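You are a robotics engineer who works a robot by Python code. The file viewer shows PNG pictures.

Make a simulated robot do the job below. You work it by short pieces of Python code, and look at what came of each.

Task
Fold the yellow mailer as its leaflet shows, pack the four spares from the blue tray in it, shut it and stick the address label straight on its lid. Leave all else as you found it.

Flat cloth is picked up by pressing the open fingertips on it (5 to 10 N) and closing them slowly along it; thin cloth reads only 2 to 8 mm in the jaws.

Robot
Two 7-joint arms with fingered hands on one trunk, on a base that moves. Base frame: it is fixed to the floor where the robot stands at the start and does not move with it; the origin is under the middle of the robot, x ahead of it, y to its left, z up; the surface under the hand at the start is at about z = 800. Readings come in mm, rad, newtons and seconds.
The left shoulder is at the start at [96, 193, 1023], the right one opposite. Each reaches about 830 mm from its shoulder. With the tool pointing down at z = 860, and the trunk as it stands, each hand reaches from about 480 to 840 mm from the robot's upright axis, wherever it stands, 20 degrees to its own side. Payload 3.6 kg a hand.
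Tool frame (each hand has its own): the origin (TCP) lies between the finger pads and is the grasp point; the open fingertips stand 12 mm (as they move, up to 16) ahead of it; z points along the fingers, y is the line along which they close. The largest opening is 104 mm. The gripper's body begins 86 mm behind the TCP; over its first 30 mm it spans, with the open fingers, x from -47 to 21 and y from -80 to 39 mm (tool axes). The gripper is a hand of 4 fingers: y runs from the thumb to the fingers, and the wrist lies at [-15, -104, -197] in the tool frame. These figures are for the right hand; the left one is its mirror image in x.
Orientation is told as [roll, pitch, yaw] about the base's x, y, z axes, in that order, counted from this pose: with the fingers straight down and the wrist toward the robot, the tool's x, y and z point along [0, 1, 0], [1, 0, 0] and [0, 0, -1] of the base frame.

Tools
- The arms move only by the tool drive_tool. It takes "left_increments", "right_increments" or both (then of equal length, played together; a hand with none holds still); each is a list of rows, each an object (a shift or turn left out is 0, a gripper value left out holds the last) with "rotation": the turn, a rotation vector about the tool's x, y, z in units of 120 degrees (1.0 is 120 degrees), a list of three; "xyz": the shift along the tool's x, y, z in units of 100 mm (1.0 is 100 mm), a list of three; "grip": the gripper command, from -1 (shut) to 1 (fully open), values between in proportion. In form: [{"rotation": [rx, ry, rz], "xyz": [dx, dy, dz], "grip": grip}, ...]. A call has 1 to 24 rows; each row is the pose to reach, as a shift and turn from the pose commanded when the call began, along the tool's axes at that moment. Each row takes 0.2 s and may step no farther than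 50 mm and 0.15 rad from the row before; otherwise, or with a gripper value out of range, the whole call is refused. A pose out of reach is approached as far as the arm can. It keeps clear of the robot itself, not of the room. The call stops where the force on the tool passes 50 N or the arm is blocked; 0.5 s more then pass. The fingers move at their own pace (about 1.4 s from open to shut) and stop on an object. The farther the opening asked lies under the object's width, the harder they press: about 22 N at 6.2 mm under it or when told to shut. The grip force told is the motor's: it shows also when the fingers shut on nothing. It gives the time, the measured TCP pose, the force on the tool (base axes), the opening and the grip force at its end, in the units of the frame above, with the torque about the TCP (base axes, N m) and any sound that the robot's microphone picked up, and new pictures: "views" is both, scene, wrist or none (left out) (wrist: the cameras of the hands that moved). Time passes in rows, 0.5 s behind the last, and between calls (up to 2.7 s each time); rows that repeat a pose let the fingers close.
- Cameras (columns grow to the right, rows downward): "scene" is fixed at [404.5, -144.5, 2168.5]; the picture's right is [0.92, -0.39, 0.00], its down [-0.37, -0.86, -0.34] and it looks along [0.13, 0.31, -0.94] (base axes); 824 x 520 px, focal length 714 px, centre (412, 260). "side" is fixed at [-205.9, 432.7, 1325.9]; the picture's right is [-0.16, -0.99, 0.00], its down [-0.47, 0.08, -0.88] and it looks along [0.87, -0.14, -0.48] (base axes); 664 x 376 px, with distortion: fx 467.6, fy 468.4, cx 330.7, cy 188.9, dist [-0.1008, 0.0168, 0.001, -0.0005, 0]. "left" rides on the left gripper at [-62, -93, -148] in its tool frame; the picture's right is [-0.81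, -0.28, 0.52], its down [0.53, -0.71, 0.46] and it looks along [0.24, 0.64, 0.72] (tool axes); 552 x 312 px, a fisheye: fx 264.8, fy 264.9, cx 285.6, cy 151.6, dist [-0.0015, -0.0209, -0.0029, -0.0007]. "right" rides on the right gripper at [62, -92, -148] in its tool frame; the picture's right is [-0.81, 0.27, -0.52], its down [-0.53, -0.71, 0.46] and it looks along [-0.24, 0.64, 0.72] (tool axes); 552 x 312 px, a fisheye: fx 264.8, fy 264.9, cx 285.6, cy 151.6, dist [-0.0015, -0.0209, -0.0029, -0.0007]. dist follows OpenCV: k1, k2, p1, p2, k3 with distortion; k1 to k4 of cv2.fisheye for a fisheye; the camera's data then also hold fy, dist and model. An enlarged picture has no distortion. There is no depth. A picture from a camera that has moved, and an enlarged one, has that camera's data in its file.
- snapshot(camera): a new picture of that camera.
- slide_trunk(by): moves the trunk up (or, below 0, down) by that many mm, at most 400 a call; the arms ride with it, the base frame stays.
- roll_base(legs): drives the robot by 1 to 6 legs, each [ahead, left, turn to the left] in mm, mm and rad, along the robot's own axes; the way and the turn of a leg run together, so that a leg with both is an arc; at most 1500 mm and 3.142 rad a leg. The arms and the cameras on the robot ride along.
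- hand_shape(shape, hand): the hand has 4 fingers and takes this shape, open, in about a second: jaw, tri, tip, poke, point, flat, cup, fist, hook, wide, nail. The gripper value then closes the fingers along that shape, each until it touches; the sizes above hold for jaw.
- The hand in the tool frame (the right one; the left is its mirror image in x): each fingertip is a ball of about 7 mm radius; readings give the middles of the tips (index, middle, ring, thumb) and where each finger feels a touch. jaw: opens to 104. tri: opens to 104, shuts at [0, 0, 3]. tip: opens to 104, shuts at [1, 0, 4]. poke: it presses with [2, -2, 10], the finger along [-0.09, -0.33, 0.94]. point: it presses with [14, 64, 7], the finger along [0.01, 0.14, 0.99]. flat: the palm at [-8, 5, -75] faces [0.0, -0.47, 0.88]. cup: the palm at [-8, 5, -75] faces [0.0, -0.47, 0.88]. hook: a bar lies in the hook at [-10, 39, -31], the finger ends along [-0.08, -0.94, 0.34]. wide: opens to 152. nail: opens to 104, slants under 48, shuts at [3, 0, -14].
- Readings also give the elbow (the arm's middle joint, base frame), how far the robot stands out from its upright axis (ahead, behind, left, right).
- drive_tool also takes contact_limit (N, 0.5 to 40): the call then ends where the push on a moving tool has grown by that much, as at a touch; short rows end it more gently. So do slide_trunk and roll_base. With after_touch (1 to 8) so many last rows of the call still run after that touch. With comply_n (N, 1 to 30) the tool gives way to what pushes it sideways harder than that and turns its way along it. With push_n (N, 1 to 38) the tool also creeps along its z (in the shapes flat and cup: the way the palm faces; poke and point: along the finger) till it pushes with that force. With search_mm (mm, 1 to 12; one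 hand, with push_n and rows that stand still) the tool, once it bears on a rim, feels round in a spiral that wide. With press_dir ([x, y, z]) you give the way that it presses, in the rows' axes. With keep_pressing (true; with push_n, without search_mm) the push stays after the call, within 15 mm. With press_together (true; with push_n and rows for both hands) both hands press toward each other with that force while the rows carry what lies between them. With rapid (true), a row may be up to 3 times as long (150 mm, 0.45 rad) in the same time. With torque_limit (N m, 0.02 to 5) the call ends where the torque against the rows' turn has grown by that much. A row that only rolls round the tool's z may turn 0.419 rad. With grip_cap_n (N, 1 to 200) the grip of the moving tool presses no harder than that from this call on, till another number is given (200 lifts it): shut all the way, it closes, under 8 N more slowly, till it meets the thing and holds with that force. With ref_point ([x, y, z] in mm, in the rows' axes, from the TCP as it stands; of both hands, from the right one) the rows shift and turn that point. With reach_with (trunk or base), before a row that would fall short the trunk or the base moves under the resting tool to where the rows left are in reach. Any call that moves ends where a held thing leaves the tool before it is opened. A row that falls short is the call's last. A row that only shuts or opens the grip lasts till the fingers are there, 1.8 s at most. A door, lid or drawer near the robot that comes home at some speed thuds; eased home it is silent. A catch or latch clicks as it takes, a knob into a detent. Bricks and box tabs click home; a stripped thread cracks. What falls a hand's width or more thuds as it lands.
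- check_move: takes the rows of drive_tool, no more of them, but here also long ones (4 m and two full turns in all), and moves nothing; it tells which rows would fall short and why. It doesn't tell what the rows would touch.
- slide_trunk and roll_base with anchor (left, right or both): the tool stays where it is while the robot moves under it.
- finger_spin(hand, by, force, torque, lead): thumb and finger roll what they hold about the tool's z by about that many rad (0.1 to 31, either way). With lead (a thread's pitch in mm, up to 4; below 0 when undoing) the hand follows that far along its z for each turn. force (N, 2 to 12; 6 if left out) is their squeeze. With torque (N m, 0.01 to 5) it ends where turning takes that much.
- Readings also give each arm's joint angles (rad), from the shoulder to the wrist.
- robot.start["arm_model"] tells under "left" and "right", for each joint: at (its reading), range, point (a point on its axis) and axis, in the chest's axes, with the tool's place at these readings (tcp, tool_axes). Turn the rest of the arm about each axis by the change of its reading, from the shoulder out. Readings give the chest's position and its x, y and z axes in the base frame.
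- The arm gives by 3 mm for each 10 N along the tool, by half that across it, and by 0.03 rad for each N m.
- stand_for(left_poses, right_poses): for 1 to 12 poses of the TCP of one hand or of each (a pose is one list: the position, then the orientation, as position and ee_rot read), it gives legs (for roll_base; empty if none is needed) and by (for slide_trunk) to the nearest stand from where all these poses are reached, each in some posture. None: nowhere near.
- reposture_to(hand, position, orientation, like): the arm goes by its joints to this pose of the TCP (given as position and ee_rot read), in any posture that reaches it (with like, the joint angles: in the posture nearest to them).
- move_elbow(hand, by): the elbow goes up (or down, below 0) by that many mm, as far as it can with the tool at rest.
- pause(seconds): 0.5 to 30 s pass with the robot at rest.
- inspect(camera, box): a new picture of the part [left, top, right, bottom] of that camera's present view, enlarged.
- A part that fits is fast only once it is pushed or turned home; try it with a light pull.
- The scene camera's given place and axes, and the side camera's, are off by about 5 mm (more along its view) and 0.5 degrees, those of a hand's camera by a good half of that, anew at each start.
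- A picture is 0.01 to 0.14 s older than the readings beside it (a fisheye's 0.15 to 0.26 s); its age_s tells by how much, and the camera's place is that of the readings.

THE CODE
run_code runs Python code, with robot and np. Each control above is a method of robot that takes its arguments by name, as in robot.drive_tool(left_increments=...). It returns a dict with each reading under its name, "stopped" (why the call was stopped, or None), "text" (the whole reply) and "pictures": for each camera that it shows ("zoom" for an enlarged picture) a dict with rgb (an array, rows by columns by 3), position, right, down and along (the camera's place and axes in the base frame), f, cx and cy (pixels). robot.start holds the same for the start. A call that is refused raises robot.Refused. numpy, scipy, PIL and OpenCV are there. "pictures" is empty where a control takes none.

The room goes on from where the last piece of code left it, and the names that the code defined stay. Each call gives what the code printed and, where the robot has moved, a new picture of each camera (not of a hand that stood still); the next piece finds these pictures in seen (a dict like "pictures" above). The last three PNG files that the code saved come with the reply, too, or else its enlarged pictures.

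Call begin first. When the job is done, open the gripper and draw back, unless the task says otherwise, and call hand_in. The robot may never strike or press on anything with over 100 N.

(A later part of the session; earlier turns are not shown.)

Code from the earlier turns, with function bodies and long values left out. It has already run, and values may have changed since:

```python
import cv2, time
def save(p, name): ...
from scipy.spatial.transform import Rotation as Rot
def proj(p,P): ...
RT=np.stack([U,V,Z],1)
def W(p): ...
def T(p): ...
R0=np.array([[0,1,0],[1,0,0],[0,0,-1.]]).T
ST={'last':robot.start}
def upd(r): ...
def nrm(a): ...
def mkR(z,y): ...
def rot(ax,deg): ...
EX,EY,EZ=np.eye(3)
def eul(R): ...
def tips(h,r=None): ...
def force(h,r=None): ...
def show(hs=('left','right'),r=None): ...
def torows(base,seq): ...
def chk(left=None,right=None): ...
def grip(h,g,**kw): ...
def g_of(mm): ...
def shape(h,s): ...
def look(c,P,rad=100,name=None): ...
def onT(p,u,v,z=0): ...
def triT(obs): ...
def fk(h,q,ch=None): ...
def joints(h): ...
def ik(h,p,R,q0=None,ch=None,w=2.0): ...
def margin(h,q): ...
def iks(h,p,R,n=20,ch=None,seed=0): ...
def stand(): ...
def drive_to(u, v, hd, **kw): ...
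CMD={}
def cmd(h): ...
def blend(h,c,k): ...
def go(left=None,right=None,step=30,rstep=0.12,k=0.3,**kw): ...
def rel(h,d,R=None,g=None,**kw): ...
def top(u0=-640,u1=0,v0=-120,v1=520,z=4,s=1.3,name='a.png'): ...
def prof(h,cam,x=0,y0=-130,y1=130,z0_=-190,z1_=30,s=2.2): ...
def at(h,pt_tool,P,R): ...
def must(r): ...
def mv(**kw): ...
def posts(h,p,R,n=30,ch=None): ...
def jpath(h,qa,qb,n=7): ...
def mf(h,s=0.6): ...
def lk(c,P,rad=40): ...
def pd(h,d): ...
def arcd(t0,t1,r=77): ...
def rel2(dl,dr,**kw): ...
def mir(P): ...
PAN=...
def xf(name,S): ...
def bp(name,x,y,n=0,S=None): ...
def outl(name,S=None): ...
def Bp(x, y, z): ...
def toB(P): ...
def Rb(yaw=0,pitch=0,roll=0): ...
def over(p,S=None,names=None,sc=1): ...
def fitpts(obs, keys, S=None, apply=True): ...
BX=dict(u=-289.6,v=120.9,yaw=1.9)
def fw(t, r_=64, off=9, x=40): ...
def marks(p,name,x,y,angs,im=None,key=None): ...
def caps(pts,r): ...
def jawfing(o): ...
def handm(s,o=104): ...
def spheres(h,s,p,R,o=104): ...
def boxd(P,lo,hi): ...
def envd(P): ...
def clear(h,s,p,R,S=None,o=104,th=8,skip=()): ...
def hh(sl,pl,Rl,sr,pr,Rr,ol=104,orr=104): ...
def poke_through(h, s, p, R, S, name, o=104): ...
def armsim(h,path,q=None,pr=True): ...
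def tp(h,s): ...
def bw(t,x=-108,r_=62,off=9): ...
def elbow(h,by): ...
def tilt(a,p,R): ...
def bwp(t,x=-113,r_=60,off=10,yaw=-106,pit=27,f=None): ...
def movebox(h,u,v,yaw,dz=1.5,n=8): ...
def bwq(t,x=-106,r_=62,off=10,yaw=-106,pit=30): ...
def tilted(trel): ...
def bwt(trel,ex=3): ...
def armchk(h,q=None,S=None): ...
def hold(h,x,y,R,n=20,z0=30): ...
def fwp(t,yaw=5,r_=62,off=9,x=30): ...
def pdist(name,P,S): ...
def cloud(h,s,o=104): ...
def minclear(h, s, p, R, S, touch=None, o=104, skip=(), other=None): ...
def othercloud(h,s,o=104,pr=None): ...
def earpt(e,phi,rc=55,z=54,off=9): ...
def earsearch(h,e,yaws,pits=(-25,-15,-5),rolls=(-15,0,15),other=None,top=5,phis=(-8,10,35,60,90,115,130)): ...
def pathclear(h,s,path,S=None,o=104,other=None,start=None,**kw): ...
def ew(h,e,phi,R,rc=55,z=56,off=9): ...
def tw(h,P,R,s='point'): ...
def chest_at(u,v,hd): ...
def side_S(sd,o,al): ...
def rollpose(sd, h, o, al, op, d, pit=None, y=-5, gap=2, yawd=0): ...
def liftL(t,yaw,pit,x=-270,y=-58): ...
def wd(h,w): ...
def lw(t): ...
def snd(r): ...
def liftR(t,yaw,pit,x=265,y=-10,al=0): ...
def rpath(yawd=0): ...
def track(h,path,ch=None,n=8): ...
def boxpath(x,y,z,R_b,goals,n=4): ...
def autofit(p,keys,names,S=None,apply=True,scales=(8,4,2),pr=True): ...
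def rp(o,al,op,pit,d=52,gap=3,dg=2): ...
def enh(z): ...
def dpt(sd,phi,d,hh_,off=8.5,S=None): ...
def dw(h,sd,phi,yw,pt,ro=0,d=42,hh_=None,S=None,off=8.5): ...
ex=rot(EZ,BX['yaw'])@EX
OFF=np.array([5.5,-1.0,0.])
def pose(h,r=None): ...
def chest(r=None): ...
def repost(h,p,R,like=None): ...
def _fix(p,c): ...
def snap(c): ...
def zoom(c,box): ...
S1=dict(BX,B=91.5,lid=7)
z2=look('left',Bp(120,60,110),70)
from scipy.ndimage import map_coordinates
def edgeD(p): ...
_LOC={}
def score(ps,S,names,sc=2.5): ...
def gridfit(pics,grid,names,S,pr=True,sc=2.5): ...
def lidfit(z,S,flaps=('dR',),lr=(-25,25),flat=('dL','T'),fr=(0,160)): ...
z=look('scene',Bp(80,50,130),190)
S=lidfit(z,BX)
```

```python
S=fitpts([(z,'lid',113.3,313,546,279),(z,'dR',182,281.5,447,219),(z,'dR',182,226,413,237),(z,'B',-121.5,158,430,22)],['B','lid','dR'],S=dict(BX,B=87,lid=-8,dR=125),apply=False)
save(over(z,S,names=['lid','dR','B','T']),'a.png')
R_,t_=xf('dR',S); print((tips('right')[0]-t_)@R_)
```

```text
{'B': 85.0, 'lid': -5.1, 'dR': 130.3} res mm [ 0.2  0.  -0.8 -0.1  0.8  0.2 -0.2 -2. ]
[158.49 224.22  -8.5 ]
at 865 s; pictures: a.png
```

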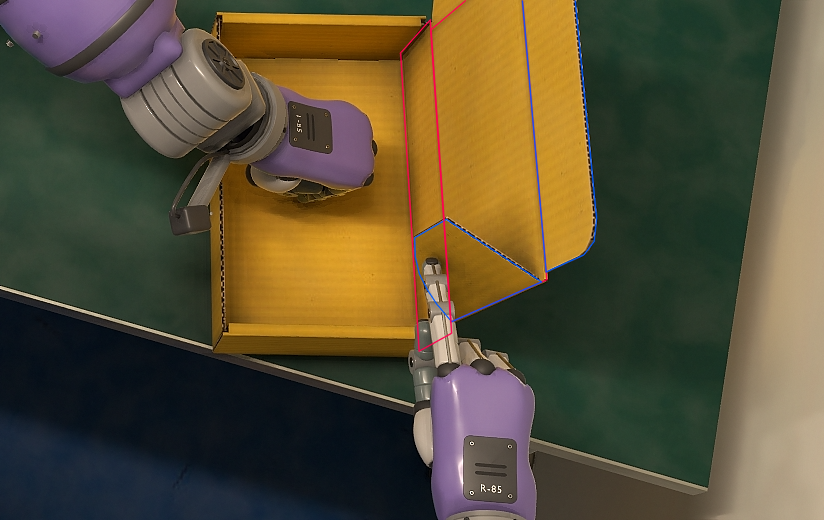

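```python
S2=dict(S)
mv(right=[dw('right','R',a,88,38,S=dict(BX,B=86,lid=-3),hh_=66,d=44) for a in (115,100,85,72)],step=6); show(); 
z=look('scene',Bp(80,50,130),190); save(over(z,dict(BX,B=86,lid=-1,dR=93),names=['lid','dR','B','T']),'a.png'); save(z,'b.png')
```

```text
L p [-337.55  139.25   12.8 ] z [0.06, 0.01, -1.0] y [0.96, 0.26, 0.06] F [-4.79 -1.72 22.7 ] open 0.1 gf 0.0 elb [-712.  209.  320.]
R p [-227.2   -28.32  111.1 ] z [-0.14, 0.6, -0.79] y [-0.18, 0.77, 0.61] F [-0.41  0.18  0.8 ] open 0.0 gf 0.1 elb [-395. -350.   74.]
  > left_touch: [[-6.0, -0.6, 9.0], -, -, -]
at 868 s; pictures: scene, right, side, a.png, b.png
```

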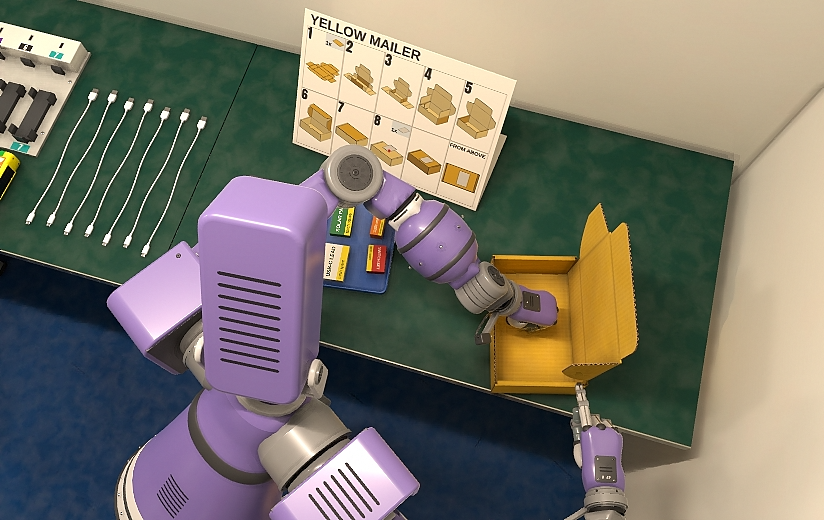

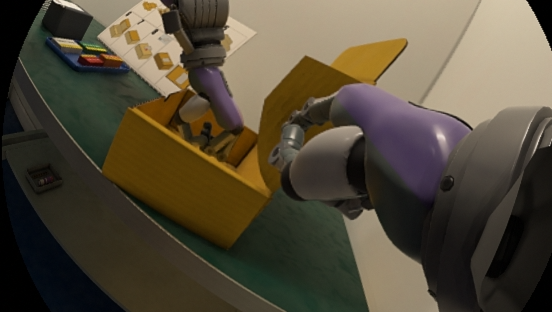

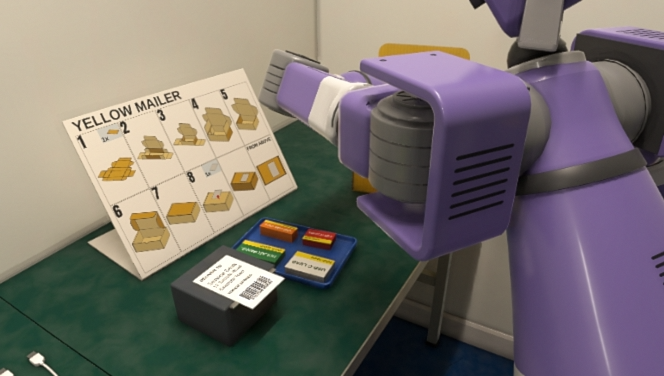

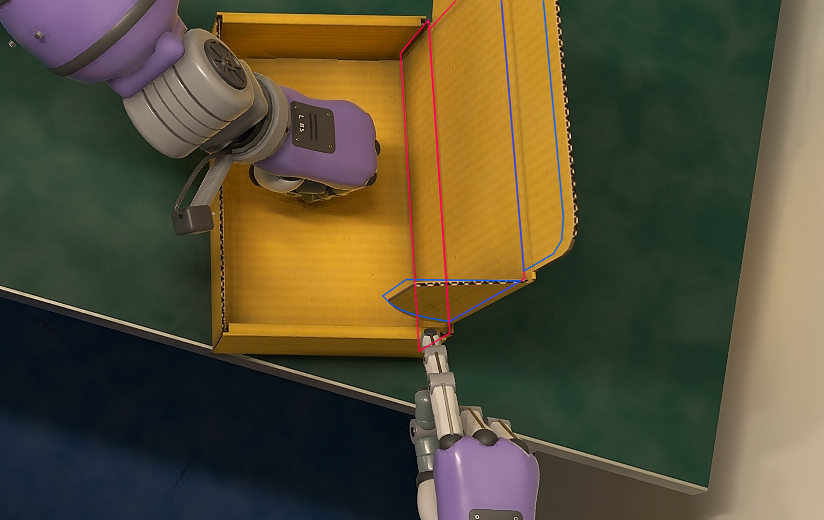

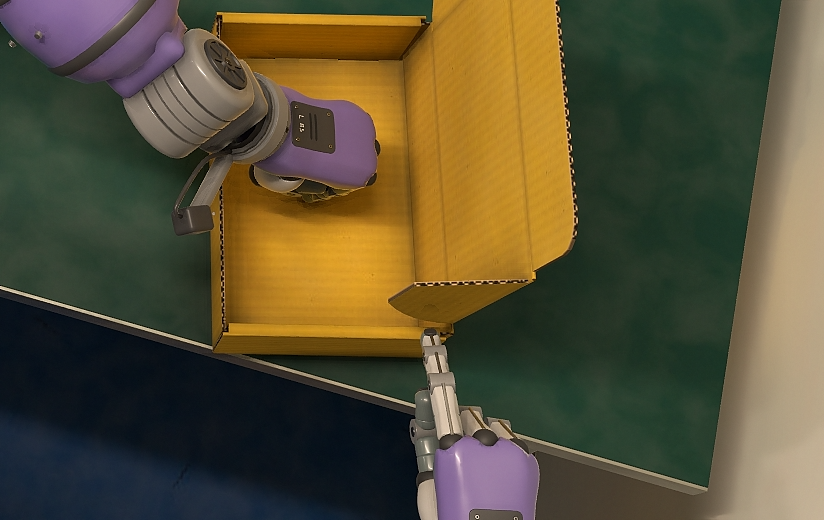

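```python
S=fitpts([(z,'lid',113.3,313,534,277),(z,'dR',113.3,305.5,528,282),(z,'dR',182,281.5,414,284),(z,'dR',182,226,388,299),(z,'B',-121.5,158,430,22)],['B','lid','dR'],S=dict(BX,B=87,lid=-3,dR=92),apply=False)
S3=dict(BX,B=85,lid=-6.5)
r=go(right=[dw('right','R',a,86,38,S=dict(BX,B=85.5,lid=l),hh_=66,d=43) for a,l in ((88,-3),(100,-3),(112,-4),(124,-5))]+[dw('right','R',a,85,38,S=S3,hh_=67,d=43) for a in (132,138)],step=4,contact_limit=7); show('right')
z=look('scene',Bp(80,50,130),190); S=gridfit(z,{'B':[84.5,85,85.5],'lid':np.arange(-10,-3,0.5)},['lid','T','dL'],S3); S=gridfit(z,{'dR':np.arange(120,150,1.)},['dR'],S); save(over(z,S,names=['lid','dR','B','T']),'a.png')
mv(right=[dw('right','R',a,88,38,S=dict(BX,B=86,lid=-3),hh_=66,d=44) for a in (120,105,90,72)],step=6)
z=look('scene',Bp(80,50,130),190); S=gridfit(z,{'B':[85,85.5,86],'lid':np.arange(-7,0,0.5)},['lid','T','dL'],S3); S=gridfit(z,{'dR':np.arange(85,110,0.5)},['dR'],S); save(over(z,S,names=['lid','dR','B','T']),'b.png')
```

```text
{'B': 84.8, 'lid': -1.5, 'dR': 90.4} res mm [-0.7  1.   0.4 -0.8  0.2 -0.4  0.1  0.4  0.  -2. ]
R p [-234.49   20.96  111.9 ] z [-0.11, 0.61, -0.79] y [-0.14, 0.77, 0.62] F [-1.18 -2.51 -0.2 ] open 96.0 gf 0.1 elb [-396. -326.   69.]
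  > left_touch: [[-5.0, 0.8, 10.9], -, -, -]
  > right_touch: [[11.2, 69.1, 4.6], -, -, -]
{'B': 85.5, 'lid': -6.0} sc 0.36; {'dR': 138.0} sc 0.69; {'B': 85.0, 'lid': -2.5} sc 0.22; {'dR': 97.0} sc 0.71;
at 875 s; pictures: scene, right, side, a.png, b.png
```

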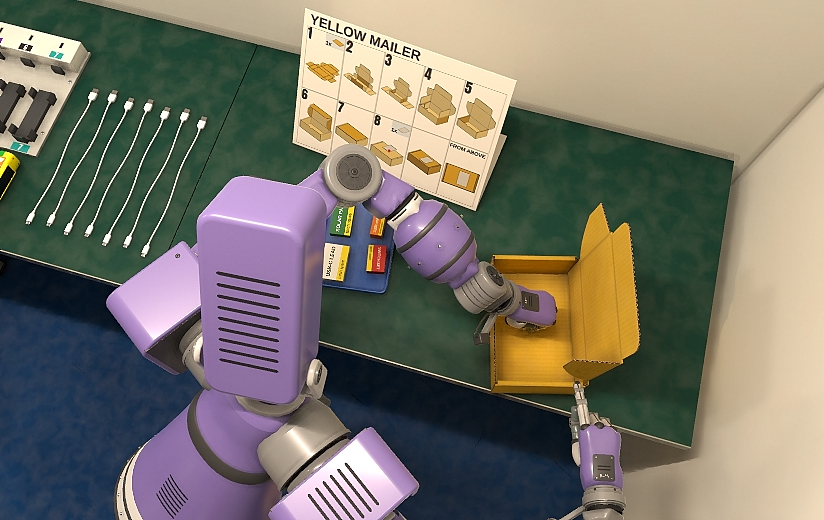

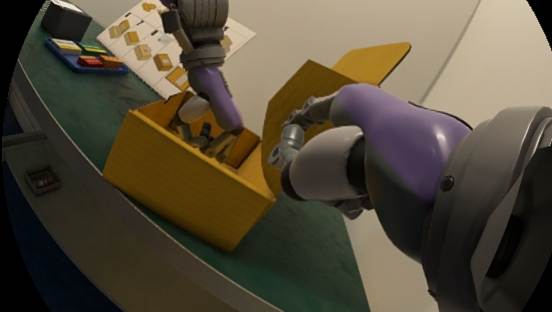

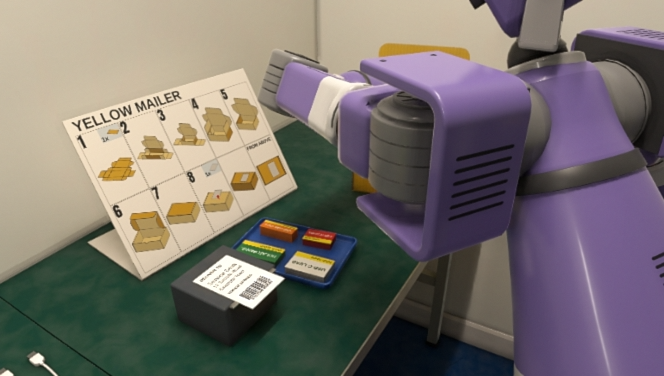

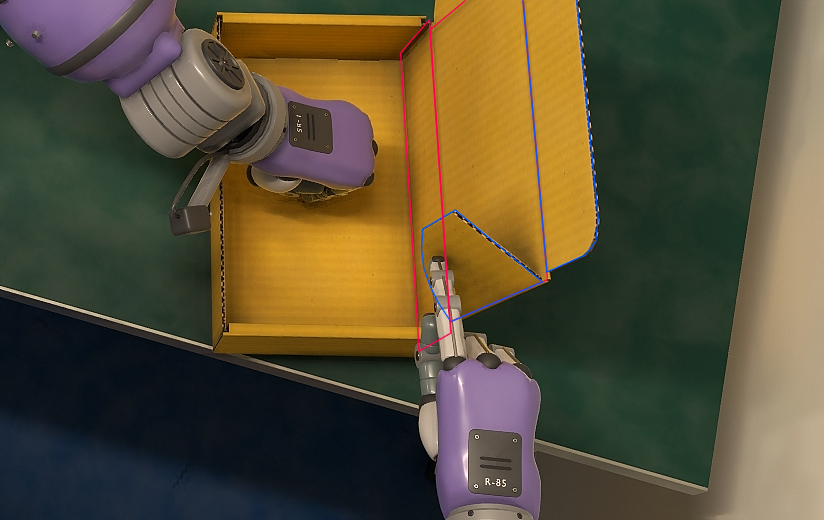

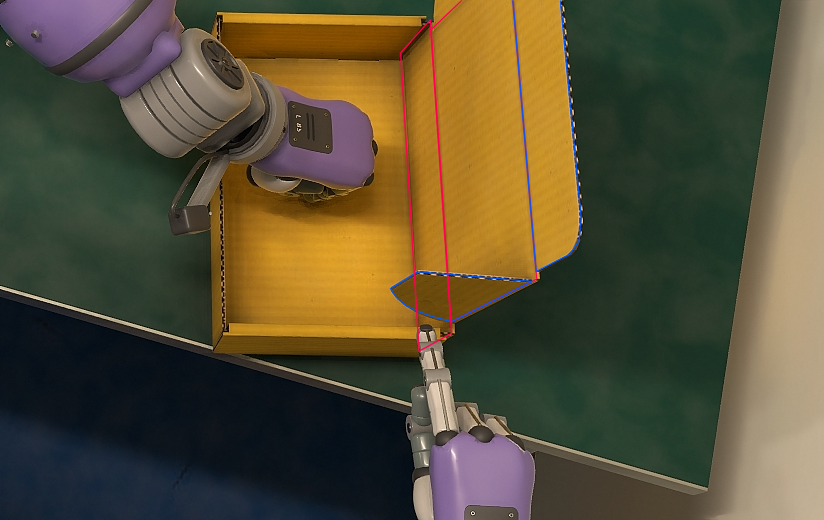

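```python
BX.update(B=85.3,lid=-2.6,dR=97,T=0)
def wr(h,th,sf,st,x=88,t1=0,t2=0,S=None,n=8.5):
    sx=1 if h=='right' else -1
    R_,t_=xf('T',dict(S or BX,T=th)); 
    Pf=t_+R_@[sx*x,313+sf,-n]; Pt=t_+R_@[sx*x,313+st,n]
    d=Pf-Pt; L=np.linalg.norm(d); o=np.sqrt(L**2-36)-14
    zz=R_@nrm([-sx,np.tan(np.radians(t1)),np.tan(np.radians(t2))])
    e=nrm(d-zz*(d@zz)); a=np.arctan2(6*sx,o+14)
    R=mkR(zz,e); R=R@rot(EZ,np.degrees(a))
    fp=np.array([6*sx,o/2+7,4]); tpt=np.array([0,-o/2-7,2]); p=(Pf+Pt)/2-R@((fp+tpt)/2)
    return p,R,g_of(o),o
oc=othercloud('left','poke')
def wrc(h,w,th):
    X,r,lab=cloud(h,'jaw',w[3]); P=w[0]+X@w[1].T; S=dict(BX,T=th); out={}
    for n in ('T','lid','dR','dL'):
        c=pdist(n,P,S)[0]-r-1.5; i=c.argmin()
        if c[i]<15: out[n]=(round(float(c[i]),1),str(lab[i]))
    return out
for th,sf,st in ((0,54,12),(30,54,12),(50,56,16),(70,60,26),(80,62,33),(90,63,37)):
    for t1,t2 in ((0,0),(0,10),(-10,0),(10,0)):
        w=wr('right',th,sf,st,92,t1,t2); print(th,t1,t2,'o%.0f'%w[3],wrc('right',w,th),end=' | ')
    print()
P=[wr('right',th,sf,st,92) for th,sf,st in ((0,54,12),(30,54,12),(50,56,16),(70,60,26),(85,62,35))]
armsim('right',P); b=track('right',P,n=8); print(b[1],b[2]); [print(q.round(2),e.round(0)) for q,e in zip(b[3],b[4])]
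```

```text
0 0 0 o31 {'T': (0.0, 'index'), 'lid': (5.2, 'thumb'), 'dR': (10.3, 'thumb')} | 0 0 10 o31 {'T': (-1.8, 'thumb'), 'lid': (2.5, 'thumb'), 'dR': (8.9, 'thumb')} | 0 -10 0 o31 {'T': (0.1, 'thumb'), 'lid': (6.7, 'thumb'), 'dR': (14.0, 'thumb')} | 0 10 0 o31 {'T': (0.1, 'thumb'), 'lid': (3.3, 'thumb'), 'dR': (6.3, 'thumb')} | 
30 0 0 o31 {'T': (-0.0, 'thumb'), 'lid': (5.2, 'thumb'), 'dR': (4.6, 'thumb')} | 30 0 10 o31 {'T': (-1.8, 'thumb'), 'lid': (2.5, 'thumb'), 'dR': (5.3, 'thumb')} | 30 -10 0 o31 {'T': (0.1, 'index'), 'lid': (6.7, 'thumb'), 'dR': (8.7, 'thumb')} | 30 10 0 o31 {'T': (0.1, 'thumb'), 'lid': (3.3, 'thumb'), 'dR': (0.1, 'thumb')} | 
50 0 0 o29 {'T': (-0.0, 'index'), 'lid': (8.1, 'thumb'), 'dR': (2.8, 'thumb')} | 50 0 10 o29 {'T': (-1.7, 'thumb'), 'lid': (5.9, 'thumb'), 'dR': (4.8, 'thumb')} | 50 -10 0 o29 {'T': (0.1, 'index'), 'lid': (10.1, 'thumb'), 'dR': (6.6, 'thumb')} | 50 10 0 o29 {'T': (0.1, 'index'), 'lid': (5.1, 'thumb'), 'dR': (-1.3, 'thumb')} | 
70 0 0 o24 {'T': (-0.0, 'index'), 'dR': (2.5, 'thumb')} | 70 0 10 o24 {'T': (-1.4, 'thumb'), 'dR': (5.5, 'thumb')} | 70 -10 0 o24 {'T': (0.1, 'index'), 'dR': (5.4, 'thumb')} | 70 10 0 o24 {'T': (0.1, 'index'), 'lid': (12.3, 'thumb'), 'dR': (-0.7, 'thumb')} | 
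80 0 0 o19 {'T': (0.0, 'index'), 'dR': (1.0, 'thumb')} | 80 0 10 o19 {'T': (-1.2, 'thumb'), 'dR': (4.5, 'thumb')} | 80 -10 0 o19 {'T': (0.1, 'index'), 'dR': (3.5, 'thumb')} | 80 10 0 o19 {'T': (0.1, 'thumb'), 'dR': (-1.3, 'thumb')} | 
90 0 0 o16 {'T': (-0.0, 'index'), 'dR': (-3.4, 'thumb')} | 90 0 10 o16 {'T': (-1.0, 'thumb'), 'dR': (0.5, 'thumb')} | 90 -10 0 o16 {'T': (0.1, 'thumb'), 'dR': (-1.1, 'thumb')} | 90 10 0 o16 {'T': (0.1, 'index'), 'dR': (-5.1, 'thumb')} | 
   e0 [ 0.79  0.13  0.61  1.87  1.74 -0.91 -0.45] m0.53 elb [-446. -217.   40.] {}
   e0 [ 0.91  0.11  0.68  1.69  1.97 -1.25 -1.06] m0.51 elb [-430. -187.   54.] {}
   e0 [ 0.97  0.15  0.68  1.59  2.03 -1.45 -1.36] m0.55 elb [-412. -180.   64.] {}
   e0 [ 1.    0.18  0.67  1.55  2.05 -1.61 -1.57] m0.40 elb [-401. -179.   71.] {}
   e0 [ 1.    0.18  0.67  1.54  2.06 -1.68 -1.69] m0.32 elb [-399. -181.   71.] {}
0.6444133270465049 8.345485236753178e-07
[ 0.53  0.71  0.18  1.87 -0.29  0.37  1.94] [-360. -362.   98.]
[ 0.65  0.62  0.21  1.69 -0.38  0.81  1.58] [-360. -325.   88.]
[ 0.73  0.62  0.21  1.59 -0.45  1.06  1.37] [-351. -308.   92.]
[ 0.77  0.62  0.2   1.55 -0.51  1.22  1.19] [-344. -301.   96.]
[ 0.78  0.62  0.2   1.54 -0.54  1.3   1.1 ] [-343. -299.   97.]
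at 875 s; pictures: none, as the robot has not moved
```

```python
p,R=cmd('right'); mv(right=(p+ex*90,R)); shape('right','jaw'); CMD['right']=None
wa=wr('right',0,52,14,92,-4,2,n=15); print(wa[3]); grip('right',wa[2])
path=[(wa[0]+ex*80,wa[1]),(wa[0]+ex*45,wa[1]),wa[:2]]
print(pathclear('right','jaw',path,o=wa[3],other=oc)); armsim('right',path); print(chk(right=path))
mv(right=path[0]); armchk('right'); elbow('right',40); CMD['right']=None
mv(right=path[1]); show(); 
z=look('scene',Bp(110,90,260),130); im=over(z,names=['lid','dR','T'])
for q in proj(z,W(tips('right'))): cv2.circle(im,(int(q[0]),int(q[1])),14,(255,0,0),1)
save(im,'a.png')
```

```text
34.04164859785724
(6.4, 'index', 'T', 33, 36)
   e0 [ 0.66  0.27  0.77  1.98  1.65 -1.    0.05] m0.53 elb [-429. -278.   42.] {}
   e0 [ 0.7   0.24  0.68  1.99  1.57 -0.95  0.06] m0.52 elb [-433. -260.   41.] {}
   e0 [ 0.75  0.18  0.58  1.98  1.46 -0.89  0.07] m0.53 elb [-437. -235.   41.] {}
every row is in reach
right fingertips at the last pose, as now bent (base frame): [[831.0, -41.0, 1086.0], [840.0, -45.0, 1073.0], [847.0, -53.0, 1060.0], [796.0, -31.0, 1052.0]]
  arm right [ 0.59  0.35  0.71  1.98  1.73 -0.89  0.03] elb [-422. -307.   48.] {}
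  arm right [ 0.38  0.61  0.58  1.98  2.04 -0.56 -0.12] elb [-396. -388.   84.] {}
L p [-338.9   139.17   13.6 ] z [0.06, 0.01, -1.0] y [0.96, 0.26, 0.06] F [-8.79 -3.3  23.  ] open 0.1 gf 0.1 elb [-712.  213.  321.]
R p [-196.16   30.93  264.1 ] z [-0.3, 0.95, -0.07] y [0.75, 0.28, 0.6] F [-0.11  0.3  -0.4 ] open 34.5 gf 0.0 elb [-394. -373.   88.]
  > left_touch: [[-5.1, 3.9, 11.3], -, -, -]
at 884 s; pictures: scene, right, side, a.png
```

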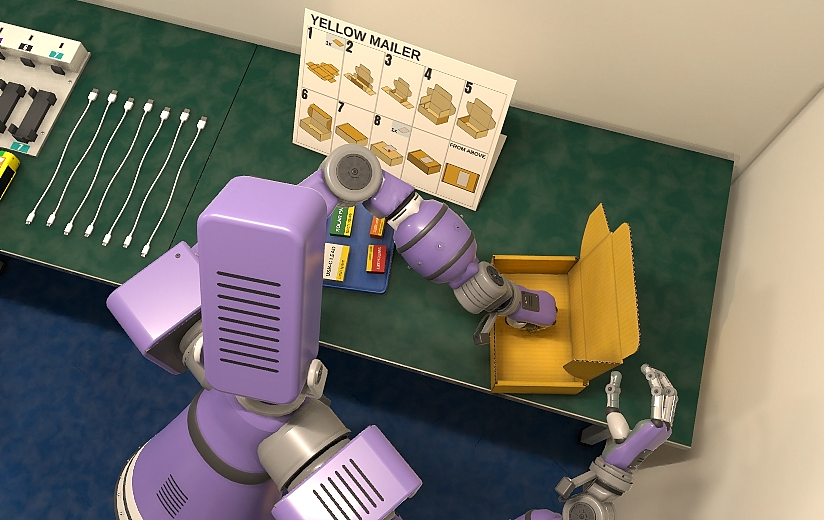

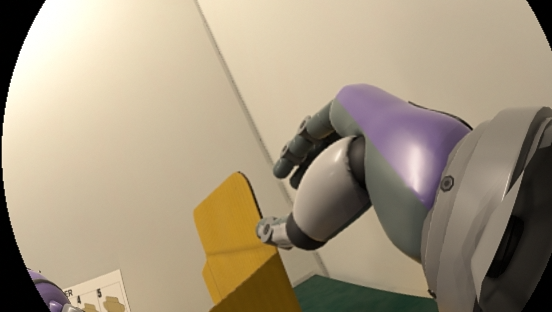

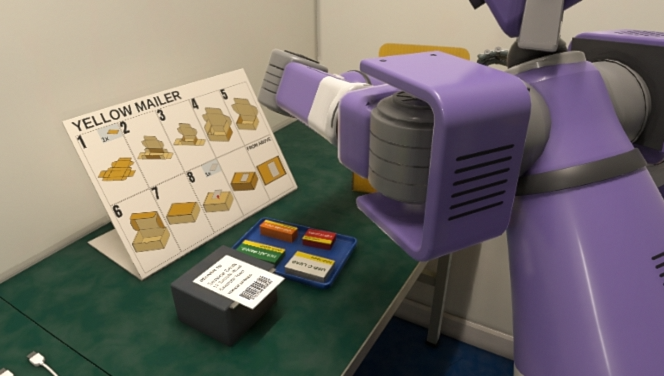

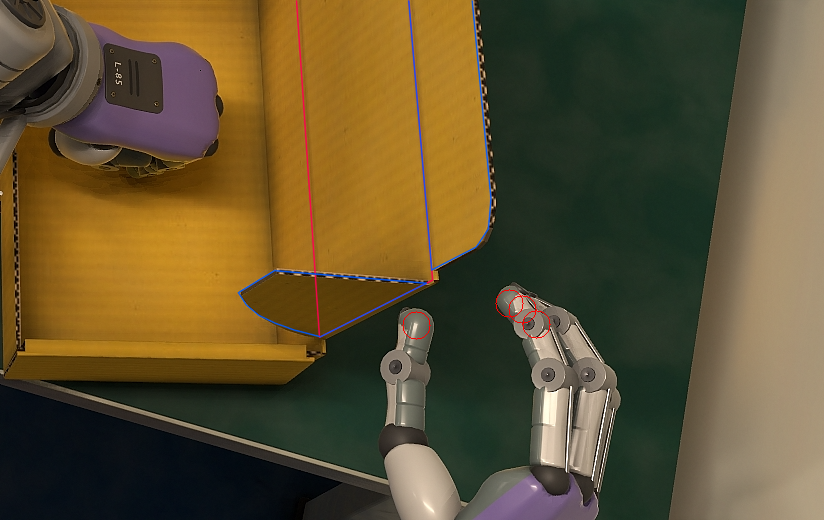

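```python
must(go(right=wa[:2],step=8,contact_limit=3)); show('right')
for th,sf,st in ((0,54,12),(12,54,12),(24,54,12),(36,55,13)):
    w=wr('right',th,sf,st,92,-5,2)
    r=go(right=w[:2],step=4,rstep=0.05,contact_limit=10); show('right'); print(r['right_wrist_torque'])
    if r['stopped']: break
z=look('scene',Bp(60,90,240),190); im=over(z,dict(BX,T=36),names=['lid','dR','T'])
for q in proj(z,W(tips('right'))): cv2.circle(im,(int(q[0]),int(q[1])),10,(255,0,0),1)
save(im,'a.png')
```

```text
R p [-209.77   74.67  266.9 ] z [-0.3, 0.95, -0.07] y [0.75, 0.28, 0.6] F [0.37 0.18 0.7 ] open 34.5 gf 0.1 elb [-373. -358.   94.]
  > left_touch: [[-4.8, 3.6, 11.0], -, -, -]
R p [-208.     73.92  266.6 ] z [-0.3, 0.95, -0.07] y [0.56, 0.24, 0.8] F [ 0.23  0.83 -0.1 ] open 34.5 gf 0.1 elb [-396. -301.   63.]
  > left_touch: [[-5.1, 3.9, 10.5], -, -, -]
[-0.01, 0.02, 0.02]
R p [-214.05   72.47  267.4 ] z [-0.29, 0.95, -0.09] y [0.38, 0.2, 0.9] F [-0.63 -1.29  0.3 ] open 35.0 gf 0.0 elb [-403. -278.   58.]
  > left_touch: [[-4.8, 3.9, 11.6], -, -, -]
  > right_touch: [[10.0, 21.6, 3.8], -, -, [-5.4, -22.8, 3.3]]
[0.03, 0.08, 0.0]
R p [-219.39   70.96  265.4 ] z [-0.27, 0.96, -0.09] y [0.19, 0.14, 0.97] F [0.09 0.84 1.9 ] open 34.8 gf 0.0 elb [-403. -257.   58.]
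  > left_touch: [[-4.7, 4.4, 10.8], -, -, -]
  > right_touch: [[9.8, 23.1, 4.1], -, -, [-3.9, -23.3, 2.8]]
[0.07, 0.22, -0.07]
R p [-229.12   68.96  265.5 ] z [-0.25, 0.96, -0.1] y [-0.0, 0.1, 1.0] F [-1.47 -1.2   2.  ] open 33.5 gf 0.1 elb [-405. -250.   56.]
  > left_touch: [[-4.8, 4.0, 11.2], -, -, -]
  > right_touch: [[11.1, 23.4, 3.8], -, -, [-5.6, -23.4, 3.3]]
[0.17, 0.33, -0.06]
at 892 s; pictures: scene, right, side, a.png
```

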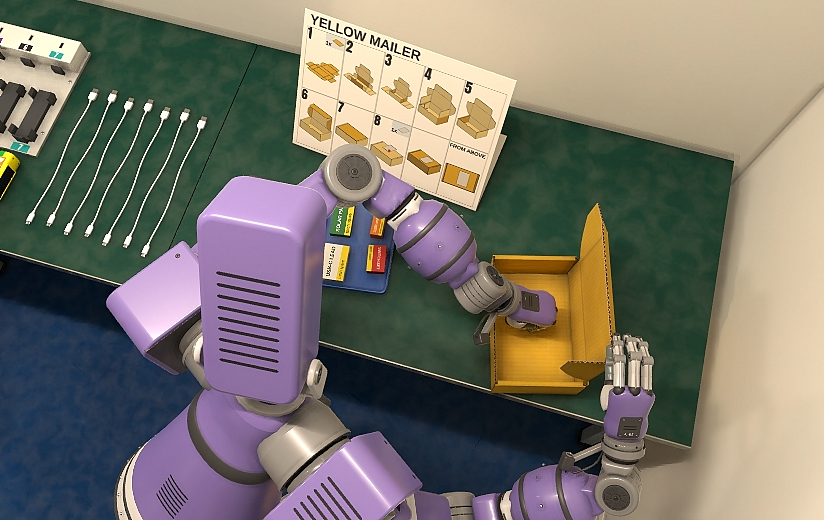

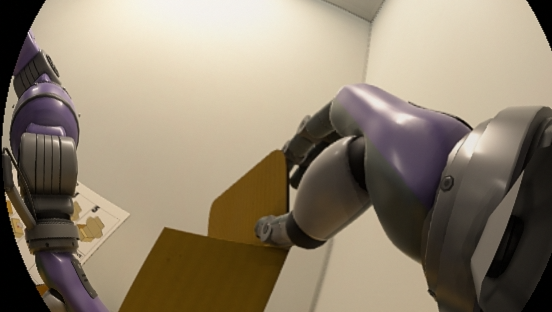

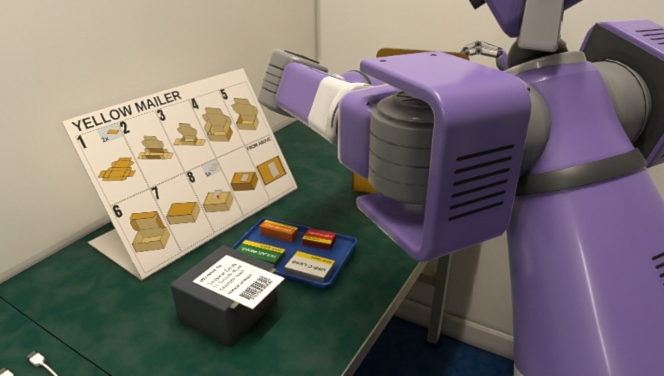

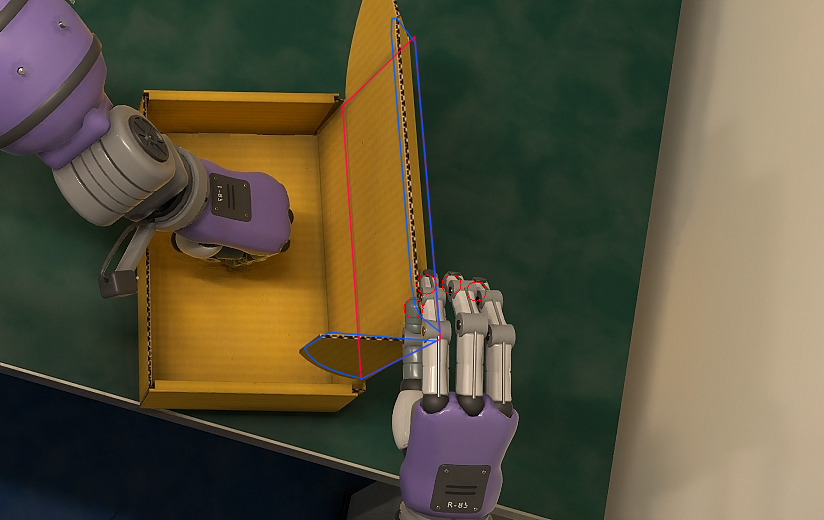

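```python
for th,sf,st in ((48,57,16),(60,60,20),(72,62,24),(84,64,28)):
    w=wr('right',th,sf,st,92,-6,4,n=7.5)
    r=go(right=w[:3],step=4,rstep=0.05,contact_limit=8); show('right'); print(r['right_wrist_torque'],w[3])
    if r['stopped']: break
armchk('right')
z=look('scene',Bp(60,90,240),190); im=over(z,dict(BX,T=80),names=['lid','dR','T'])
for q in proj(z,W(tips('right'))): cv2.circle(im,(int(q[0]),int(q[1])),10,(255,0,0),1)
save(im,'a.png')
z2=look('right',pose('right')[0],80); save(z2,'b.png')
```

```text
R p [-233.59   67.64  263.9 ] z [-0.24, 0.96, -0.12] y [-0.24, 0.06, 0.97] F [-1.06 -0.6   2.3 ] open 27.5 gf 0.9 elb [-388. -243.   68.]
  > left_touch: [[-5.1, 3.8, 10.3], -, -, -]
  > right_touch: [[8.9, 19.9, 4.1], -, -, [1.7, -18.3, -4.1]]
[0.17, 0.31, -0.04] 29.24349662087934
R p [-242.18   64.24  261.2 ] z [-0.22, 0.97, -0.12] y [-0.42, 0.01, 0.91] F [-1.96  0.34 -1.  ] open 27.3 gf 0.0 elb [-382. -237.   67.]
  > left_touch: [[-5.3, 4.1, 10.6], -, -, -]
  > right_touch: [[10.6, 17.5, 3.9], -, -, [-2.0, -22.2, 0.6]]
[0.17, 0.28, -0.07] 28.296571965113245
R p [-249.61   63.86  256.7 ] z [-0.19, 0.97, -0.11] y [-0.58, -0.02, 0.81] F [-0.59 -0.22  3.1 ] open 26.3 gf 0.8 elb [-379. -238.   72.]
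  > left_touch: [[-5.4, 3.2, 10.3], -, -, -]
  > right_touch: [[9.0, 19.3, 3.9], -, -, [-0.5, -17.1, -1.0]]
[0.09, 0.21, -0.05] 26.410394702353507
R p [-255.98   60.6   250.2 ] z [-0.17, 0.98, -0.1] y [-0.72, -0.06, 0.7] F [-2.04 -1.92  8.4 ] open 21.0 gf 0.1 elb [-374. -240.   79.]
  > left_touch: [[-4.7, 3.6, 9.8], -, -, -]
  > right_touch: [[9.5, 21.2, 4.8], -, -, [8.2, -31.5, -13.2]]
[-0.08, 0.33, -0.13] 24.53569773599535
  arm right [ 0.9   0.4   0.49  1.63  2.13 -1.52 -1.85] elb [-369. -240.   79.] {}
at 898 s; pictures: scene, right, side, a.png, b.png
```

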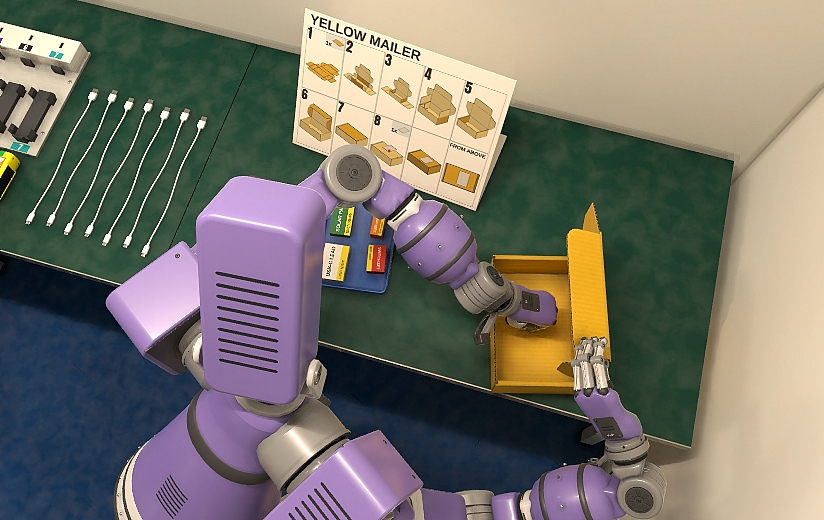

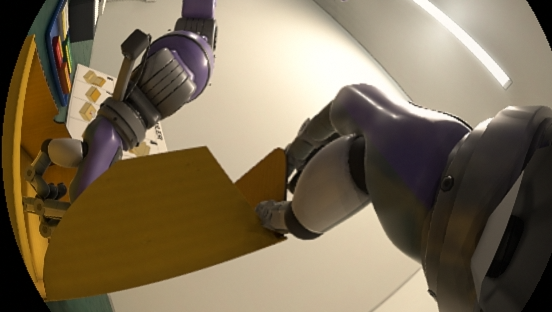

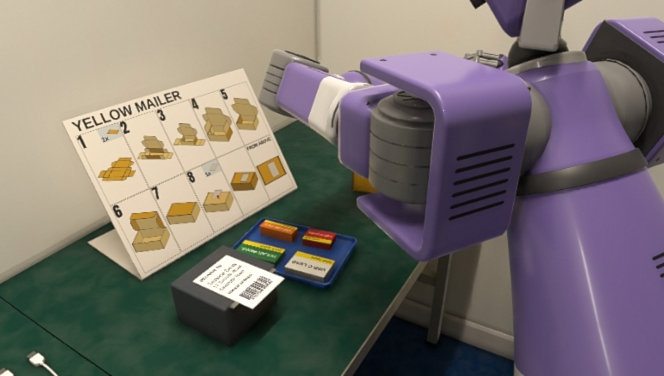

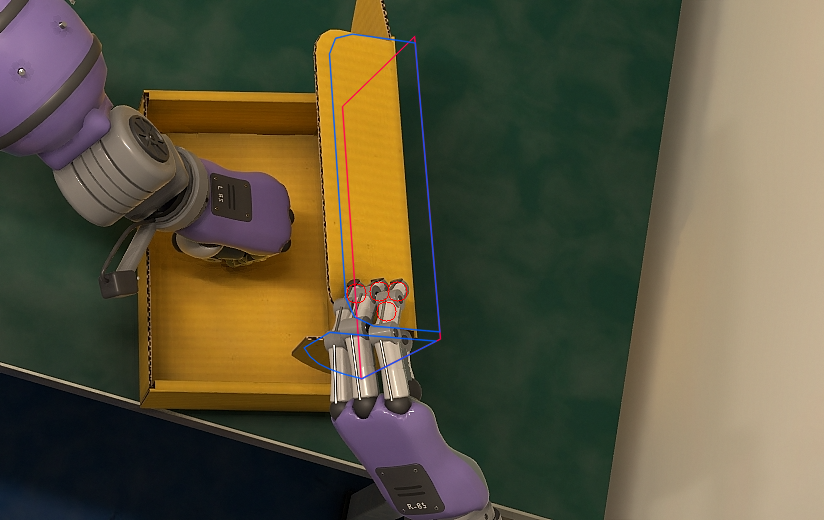

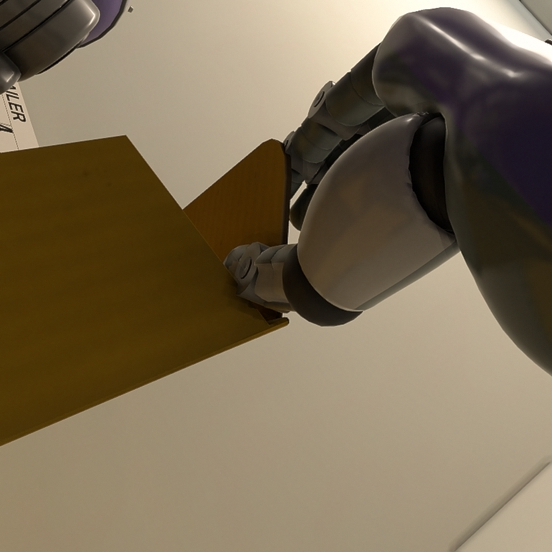

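```python
S4=dict(BX,lid=0)
path=[wr('right',72,62,24,92,-6,4)[:3],wr('right',58,60,20,92,-6,4,S=S4)[:3],wr('right',44,57,16,92,-6,4,S=S4,n=11)[:3],wr('right',34,55,16,92,-6,4,S=S4,n=14)[:3]]
r=go(right=path,step=5,rstep=0.06); show('right')
r=rel('right',ex*70,step=10,contact_limit=4); show('right')
z=look('scene',Bp(0,90,200),230); S=gridfit(z,{'B':[85,86,87],'lid':np.arange(-7,8,0.5)},['lid','dL'],BX); S=gridfit(z,{'dR':np.arange(85,110,0.5)},['dR'],S); S=gridfit(z,{'T':np.arange(15,60,1)},['T'],S); save(over(z,S,names=['lid','dR','B','T']),'a.png')
```

```text
R p [-235.24   66.03  265.2 ] z [-0.27, 0.96, -0.13] y [0.19, 0.18, 0.97] F [-0.32 -0.39 -0.9 ] open 34.6 gf 0.1 elb [-410. -276.   56.]
  > left_touch: [[-4.7, 2.0, 10.4], -, -, -]
R p [-216.45   -2.26  266.7 ] z [-0.27, 0.96, -0.13] y [0.19, 0.18, 0.97] F [ 0.49 -0.76  0.3 ] open 34.6 gf 0.2 elb [-411. -310.   55.]
  > left_touch: [[-5.6, 1.6, 10.0], -, -, -]
{'B': 85.0, 'lid': 0.5} sc 0.79; {'dR': 96.5} sc 0.84; {'T': 39.0} sc 0.93;
at 906 s; pictures: scene, right, left, side, a.png
```

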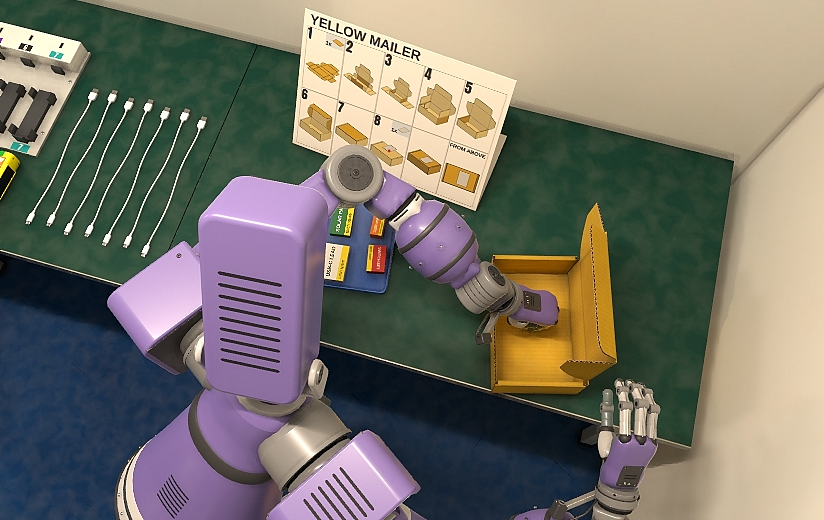

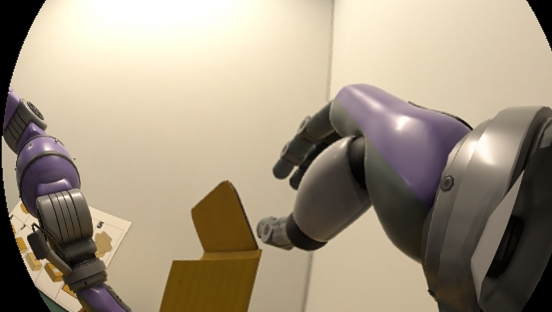

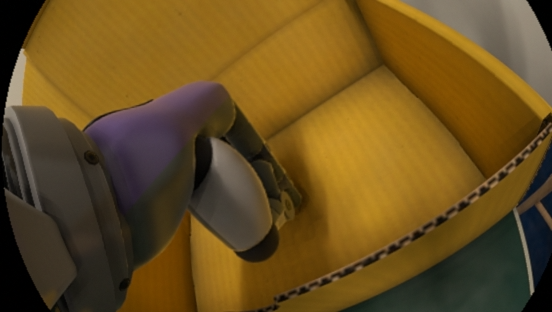

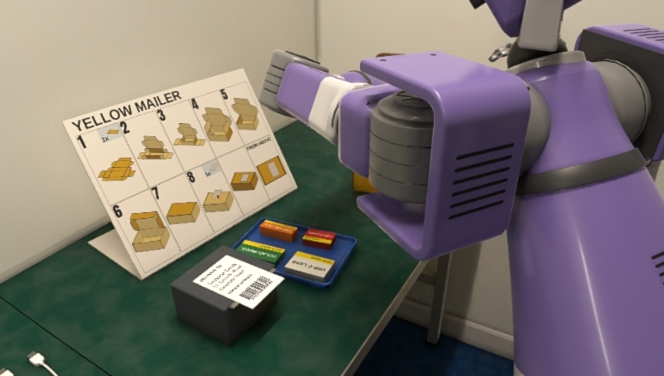

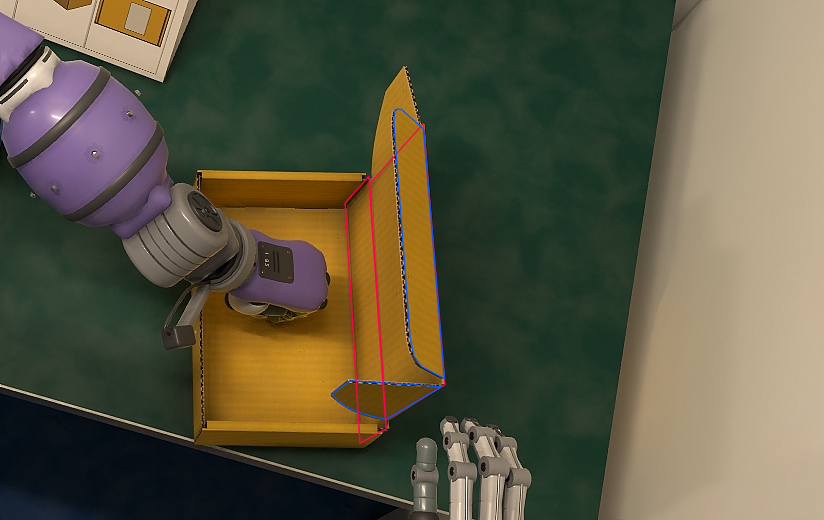

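```python
BX.update(B=85,lid=0.5,dR=96.5,T=39)
def tpress(h,th,al,yw=55,x=62,S=None,lift=0):
    sx=1 if h=='right' else -1; S=dict(S or BX,T=th)
    nw=rot(EZ,BX['yaw'])@np.array([0,np.sin(np.radians(al)),-np.cos(np.radians(al))])
    fw=rot(EZ,BX['yaw']+sx*yw)@EY; fw=nrm(fw-EZ*(fw@nw)/nw[2])
    ft=np.array([0,0.8,0.6]); nt=np.array([0,-0.6,0.8])
    R=np.stack([fw,nw,np.cross(fw,nw)],1)@np.stack([ft,nt,np.cross(ft,nt)],1).T
    C=np.array([-11*sx,80,-36.])+9*nt
    return at(h,C,bp('T',sx*x,385.3,0,S)-nw*lift,R),R
oc=othercloud('left','poke')
for th,al in ((39,16),(55,18),(70,20),(85,22),(100,24),(114,27)):
    w=tpress('right',th,al); X,r_,lab=cloud('right','flat'); P=w[0]+X@w[1].T; S=dict(BX,T=th)
    print(th,w[0].round(0),{n:(round(float((pdist(n,P,S)[0]-r_-1.5).min()),1),str(lab[(pdist(n,P,S)[0]-r_).argmin()])) for n in ('T','lid','dR','oR','F')},minclear('right','flat',*w,S,skip=tuple(PAN),other=oc))
P=[tpress('right',39,16,lift=30)]+[tpress('right',th,al) for th,al in ((39,16),(70,20),(114,27))]; armsim('right',P)
```

```text
39 [-275.   61.  220.] {'T': (-3.0, 'ring'), 'lid': (63.9, 'ring'), 'dR': (46.1, 'thumb'), 'oR': (153.7, 'cam'), 'F': (155.4, 'cam')} (83.6, 'thumb', 'other')
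55 [-287.   58.  206.] {'T': (-3.1, 'ring'), 'lid': (58.8, 'ring'), 'dR': (47.9, 'thumb'), 'oR': (139.0, 'cam'), 'F': (140.6, 'cam')} (67.1, 'thumb', 'other')
70 [-294.   56.  190.] {'T': (-3.2, 'ring'), 'lid': (52.7, 'ring'), 'dR': (50.1, 'thumb'), 'oR': (121.4, 'thumb'), 'F': (124.3, 'cam')} (52.9, 'thumb', 'other')
85 [-297.   56.  171.] {'T': (-3.3, 'ring'), 'lid': (45.8, 'ring'), 'dR': (33.9, 'ring'), 'oR': (101.0, 'thumb'), 'F': (106.4, 'cam')} (43.2, 'thumb', 'other')
100 [-295.   57.  152.] {'T': (-3.5, 'ring'), 'lid': (39.7, 'ring'), 'dR': (16.0, 'ring'), 'oR': (80.0, 'thumb'), 'F': (87.8, 'cam')} (38.2, 'thumb', 'other')
114 [-288.   59.  135.] {'T': (-3.9, 'ring'), 'lid': (34.9, 'ring'), 'dR': (-0.2, 'ring'), 'oR': (59.7, 'thumb'), 'F': (67.5, 'cam')} (36.2, 'thumb', 'other')
   e19 [ 0.82  0.21  0.36  2.48  0.66 -1.39 -0.33] m0.03 elb [-422. -220.   49.] {}
   e10 [ 0.7   0.16  0.37  2.48  0.63 -1.27 -0.4 ] m0.03 elb [-454. -239.   35.] {}
   e18 [ 0.48  0.15  0.31  2.48  0.64 -0.97 -0.5 ] m0.03 elb [-493. -292.   25.] {}
   e0 [ 0.28  0.09  0.23  2.43  0.58 -0.63 -0.69] m0.09 elb [-545. -333.   26.] {}
at 906 s; pictures: none, as the robot has not moved
```

```python
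for yw in (66,72,78):
    P=[tpress('right',39,16,yw,lift=30)]+[tpress('right',th,al,yw) for th,al in ((39,16),(70,20),(114,27))]; print(yw); armsim('right',P)
yw=72
for th,al in ((39,16),(70,20),(100,24),(114,27)):
    w=tpress('right',th,al,yw); X,r_,lab=cloud('right','flat'); P=w[0]+X@w[1].T; S=dict(BX,T=th)
    print(th,w[0].round(0),{n:(round(float((pdist(n,P,S)[0]-r_-1.5).min()),1),str(lab[(pdist(n,P,S)[0]-r_).argmin()])) for n in ('T','lid','dR')},minclear('right','flat',*w,S,skip=tuple(PAN),other=oc))
```

```text
66
   e0 [ 0.77  0.41  0.4   2.45  0.9  -1.34 -0.31] m0.06 elb [-383. -267.   65.] {}
   e0 [ 0.69  0.37  0.41  2.41  0.91 -1.25 -0.41] m0.10 elb [-405. -280.   53.] {}
   e0 [ 0.53  0.28  0.4   2.48  0.87 -1.12 -0.54] m0.04 elb [-452. -304.   36.] {}
   e0 [ 0.34  0.22  0.35  2.38  0.92 -0.81 -0.85] m0.13 elb [-499. -340.   31.] {}
72
   e0 [ 0.76  0.55  0.41  2.37  1.09 -1.26 -0.35] m0.14 elb [-357. -296.   84.] {}
   e0 [ 0.68  0.5   0.41  2.34  1.09 -1.2  -0.45] m0.18 elb [-377. -305.   72.] {}
   e0 [ 0.53  0.42  0.41  2.41  1.04 -1.1  -0.57] m0.10 elb [-418. -324.   52.] {}
   e0 [ 0.37  0.33  0.38  2.34  1.07 -0.87 -0.9 ] m0.18 elb [-465. -350.   41.] {}
78
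   e0 [ 0.75  0.68  0.39  2.29  1.27 -1.19 -0.42] m0.23 elb [-334. -320.  108.] {}
   e0 [ 0.68  0.64  0.4   2.25  1.27 -1.15 -0.52] m0.26 elb [-351. -326.   94.] {}
   e0 [ 0.54  0.55  0.41  2.33  1.21 -1.08 -0.62] m0.18 elb [-386. -342.   73.] {}
   e0 [ 0.4   0.46  0.38  2.28  1.22 -0.91 -0.94] m0.23 elb [-430. -361.   56.] {}
39 [-263.   55.  223.] {'T': (-0.3, 'middle'), 'lid': (63.9, 'ring'), 'dR': (44.8, 'thumb')} (94.0, 'thumb', 'other')
70 [-283.   50.  193.] {'T': (-0.3, 'middle'), 'lid': (53.3, 'ring'), 'dR': (38.7, 'thumb')} (63.6, 'thumb', 'other')
100 [-284.   50.  156.] {'T': (-0.8, 'ring'), 'lid': (41.4, 'ring'), 'dR': (17.6, 'ring')} (51.1, 'thumb', 'other')
114 [-277.   52.  139.] {'T': (-2.8, 'ring'), 'lid': (36.7, 'ring'), 'dR': (0.1, 'ring')} (46.9, 'thumb', 'other')
at 906 s; pictures: none, as the robot has not moved
```

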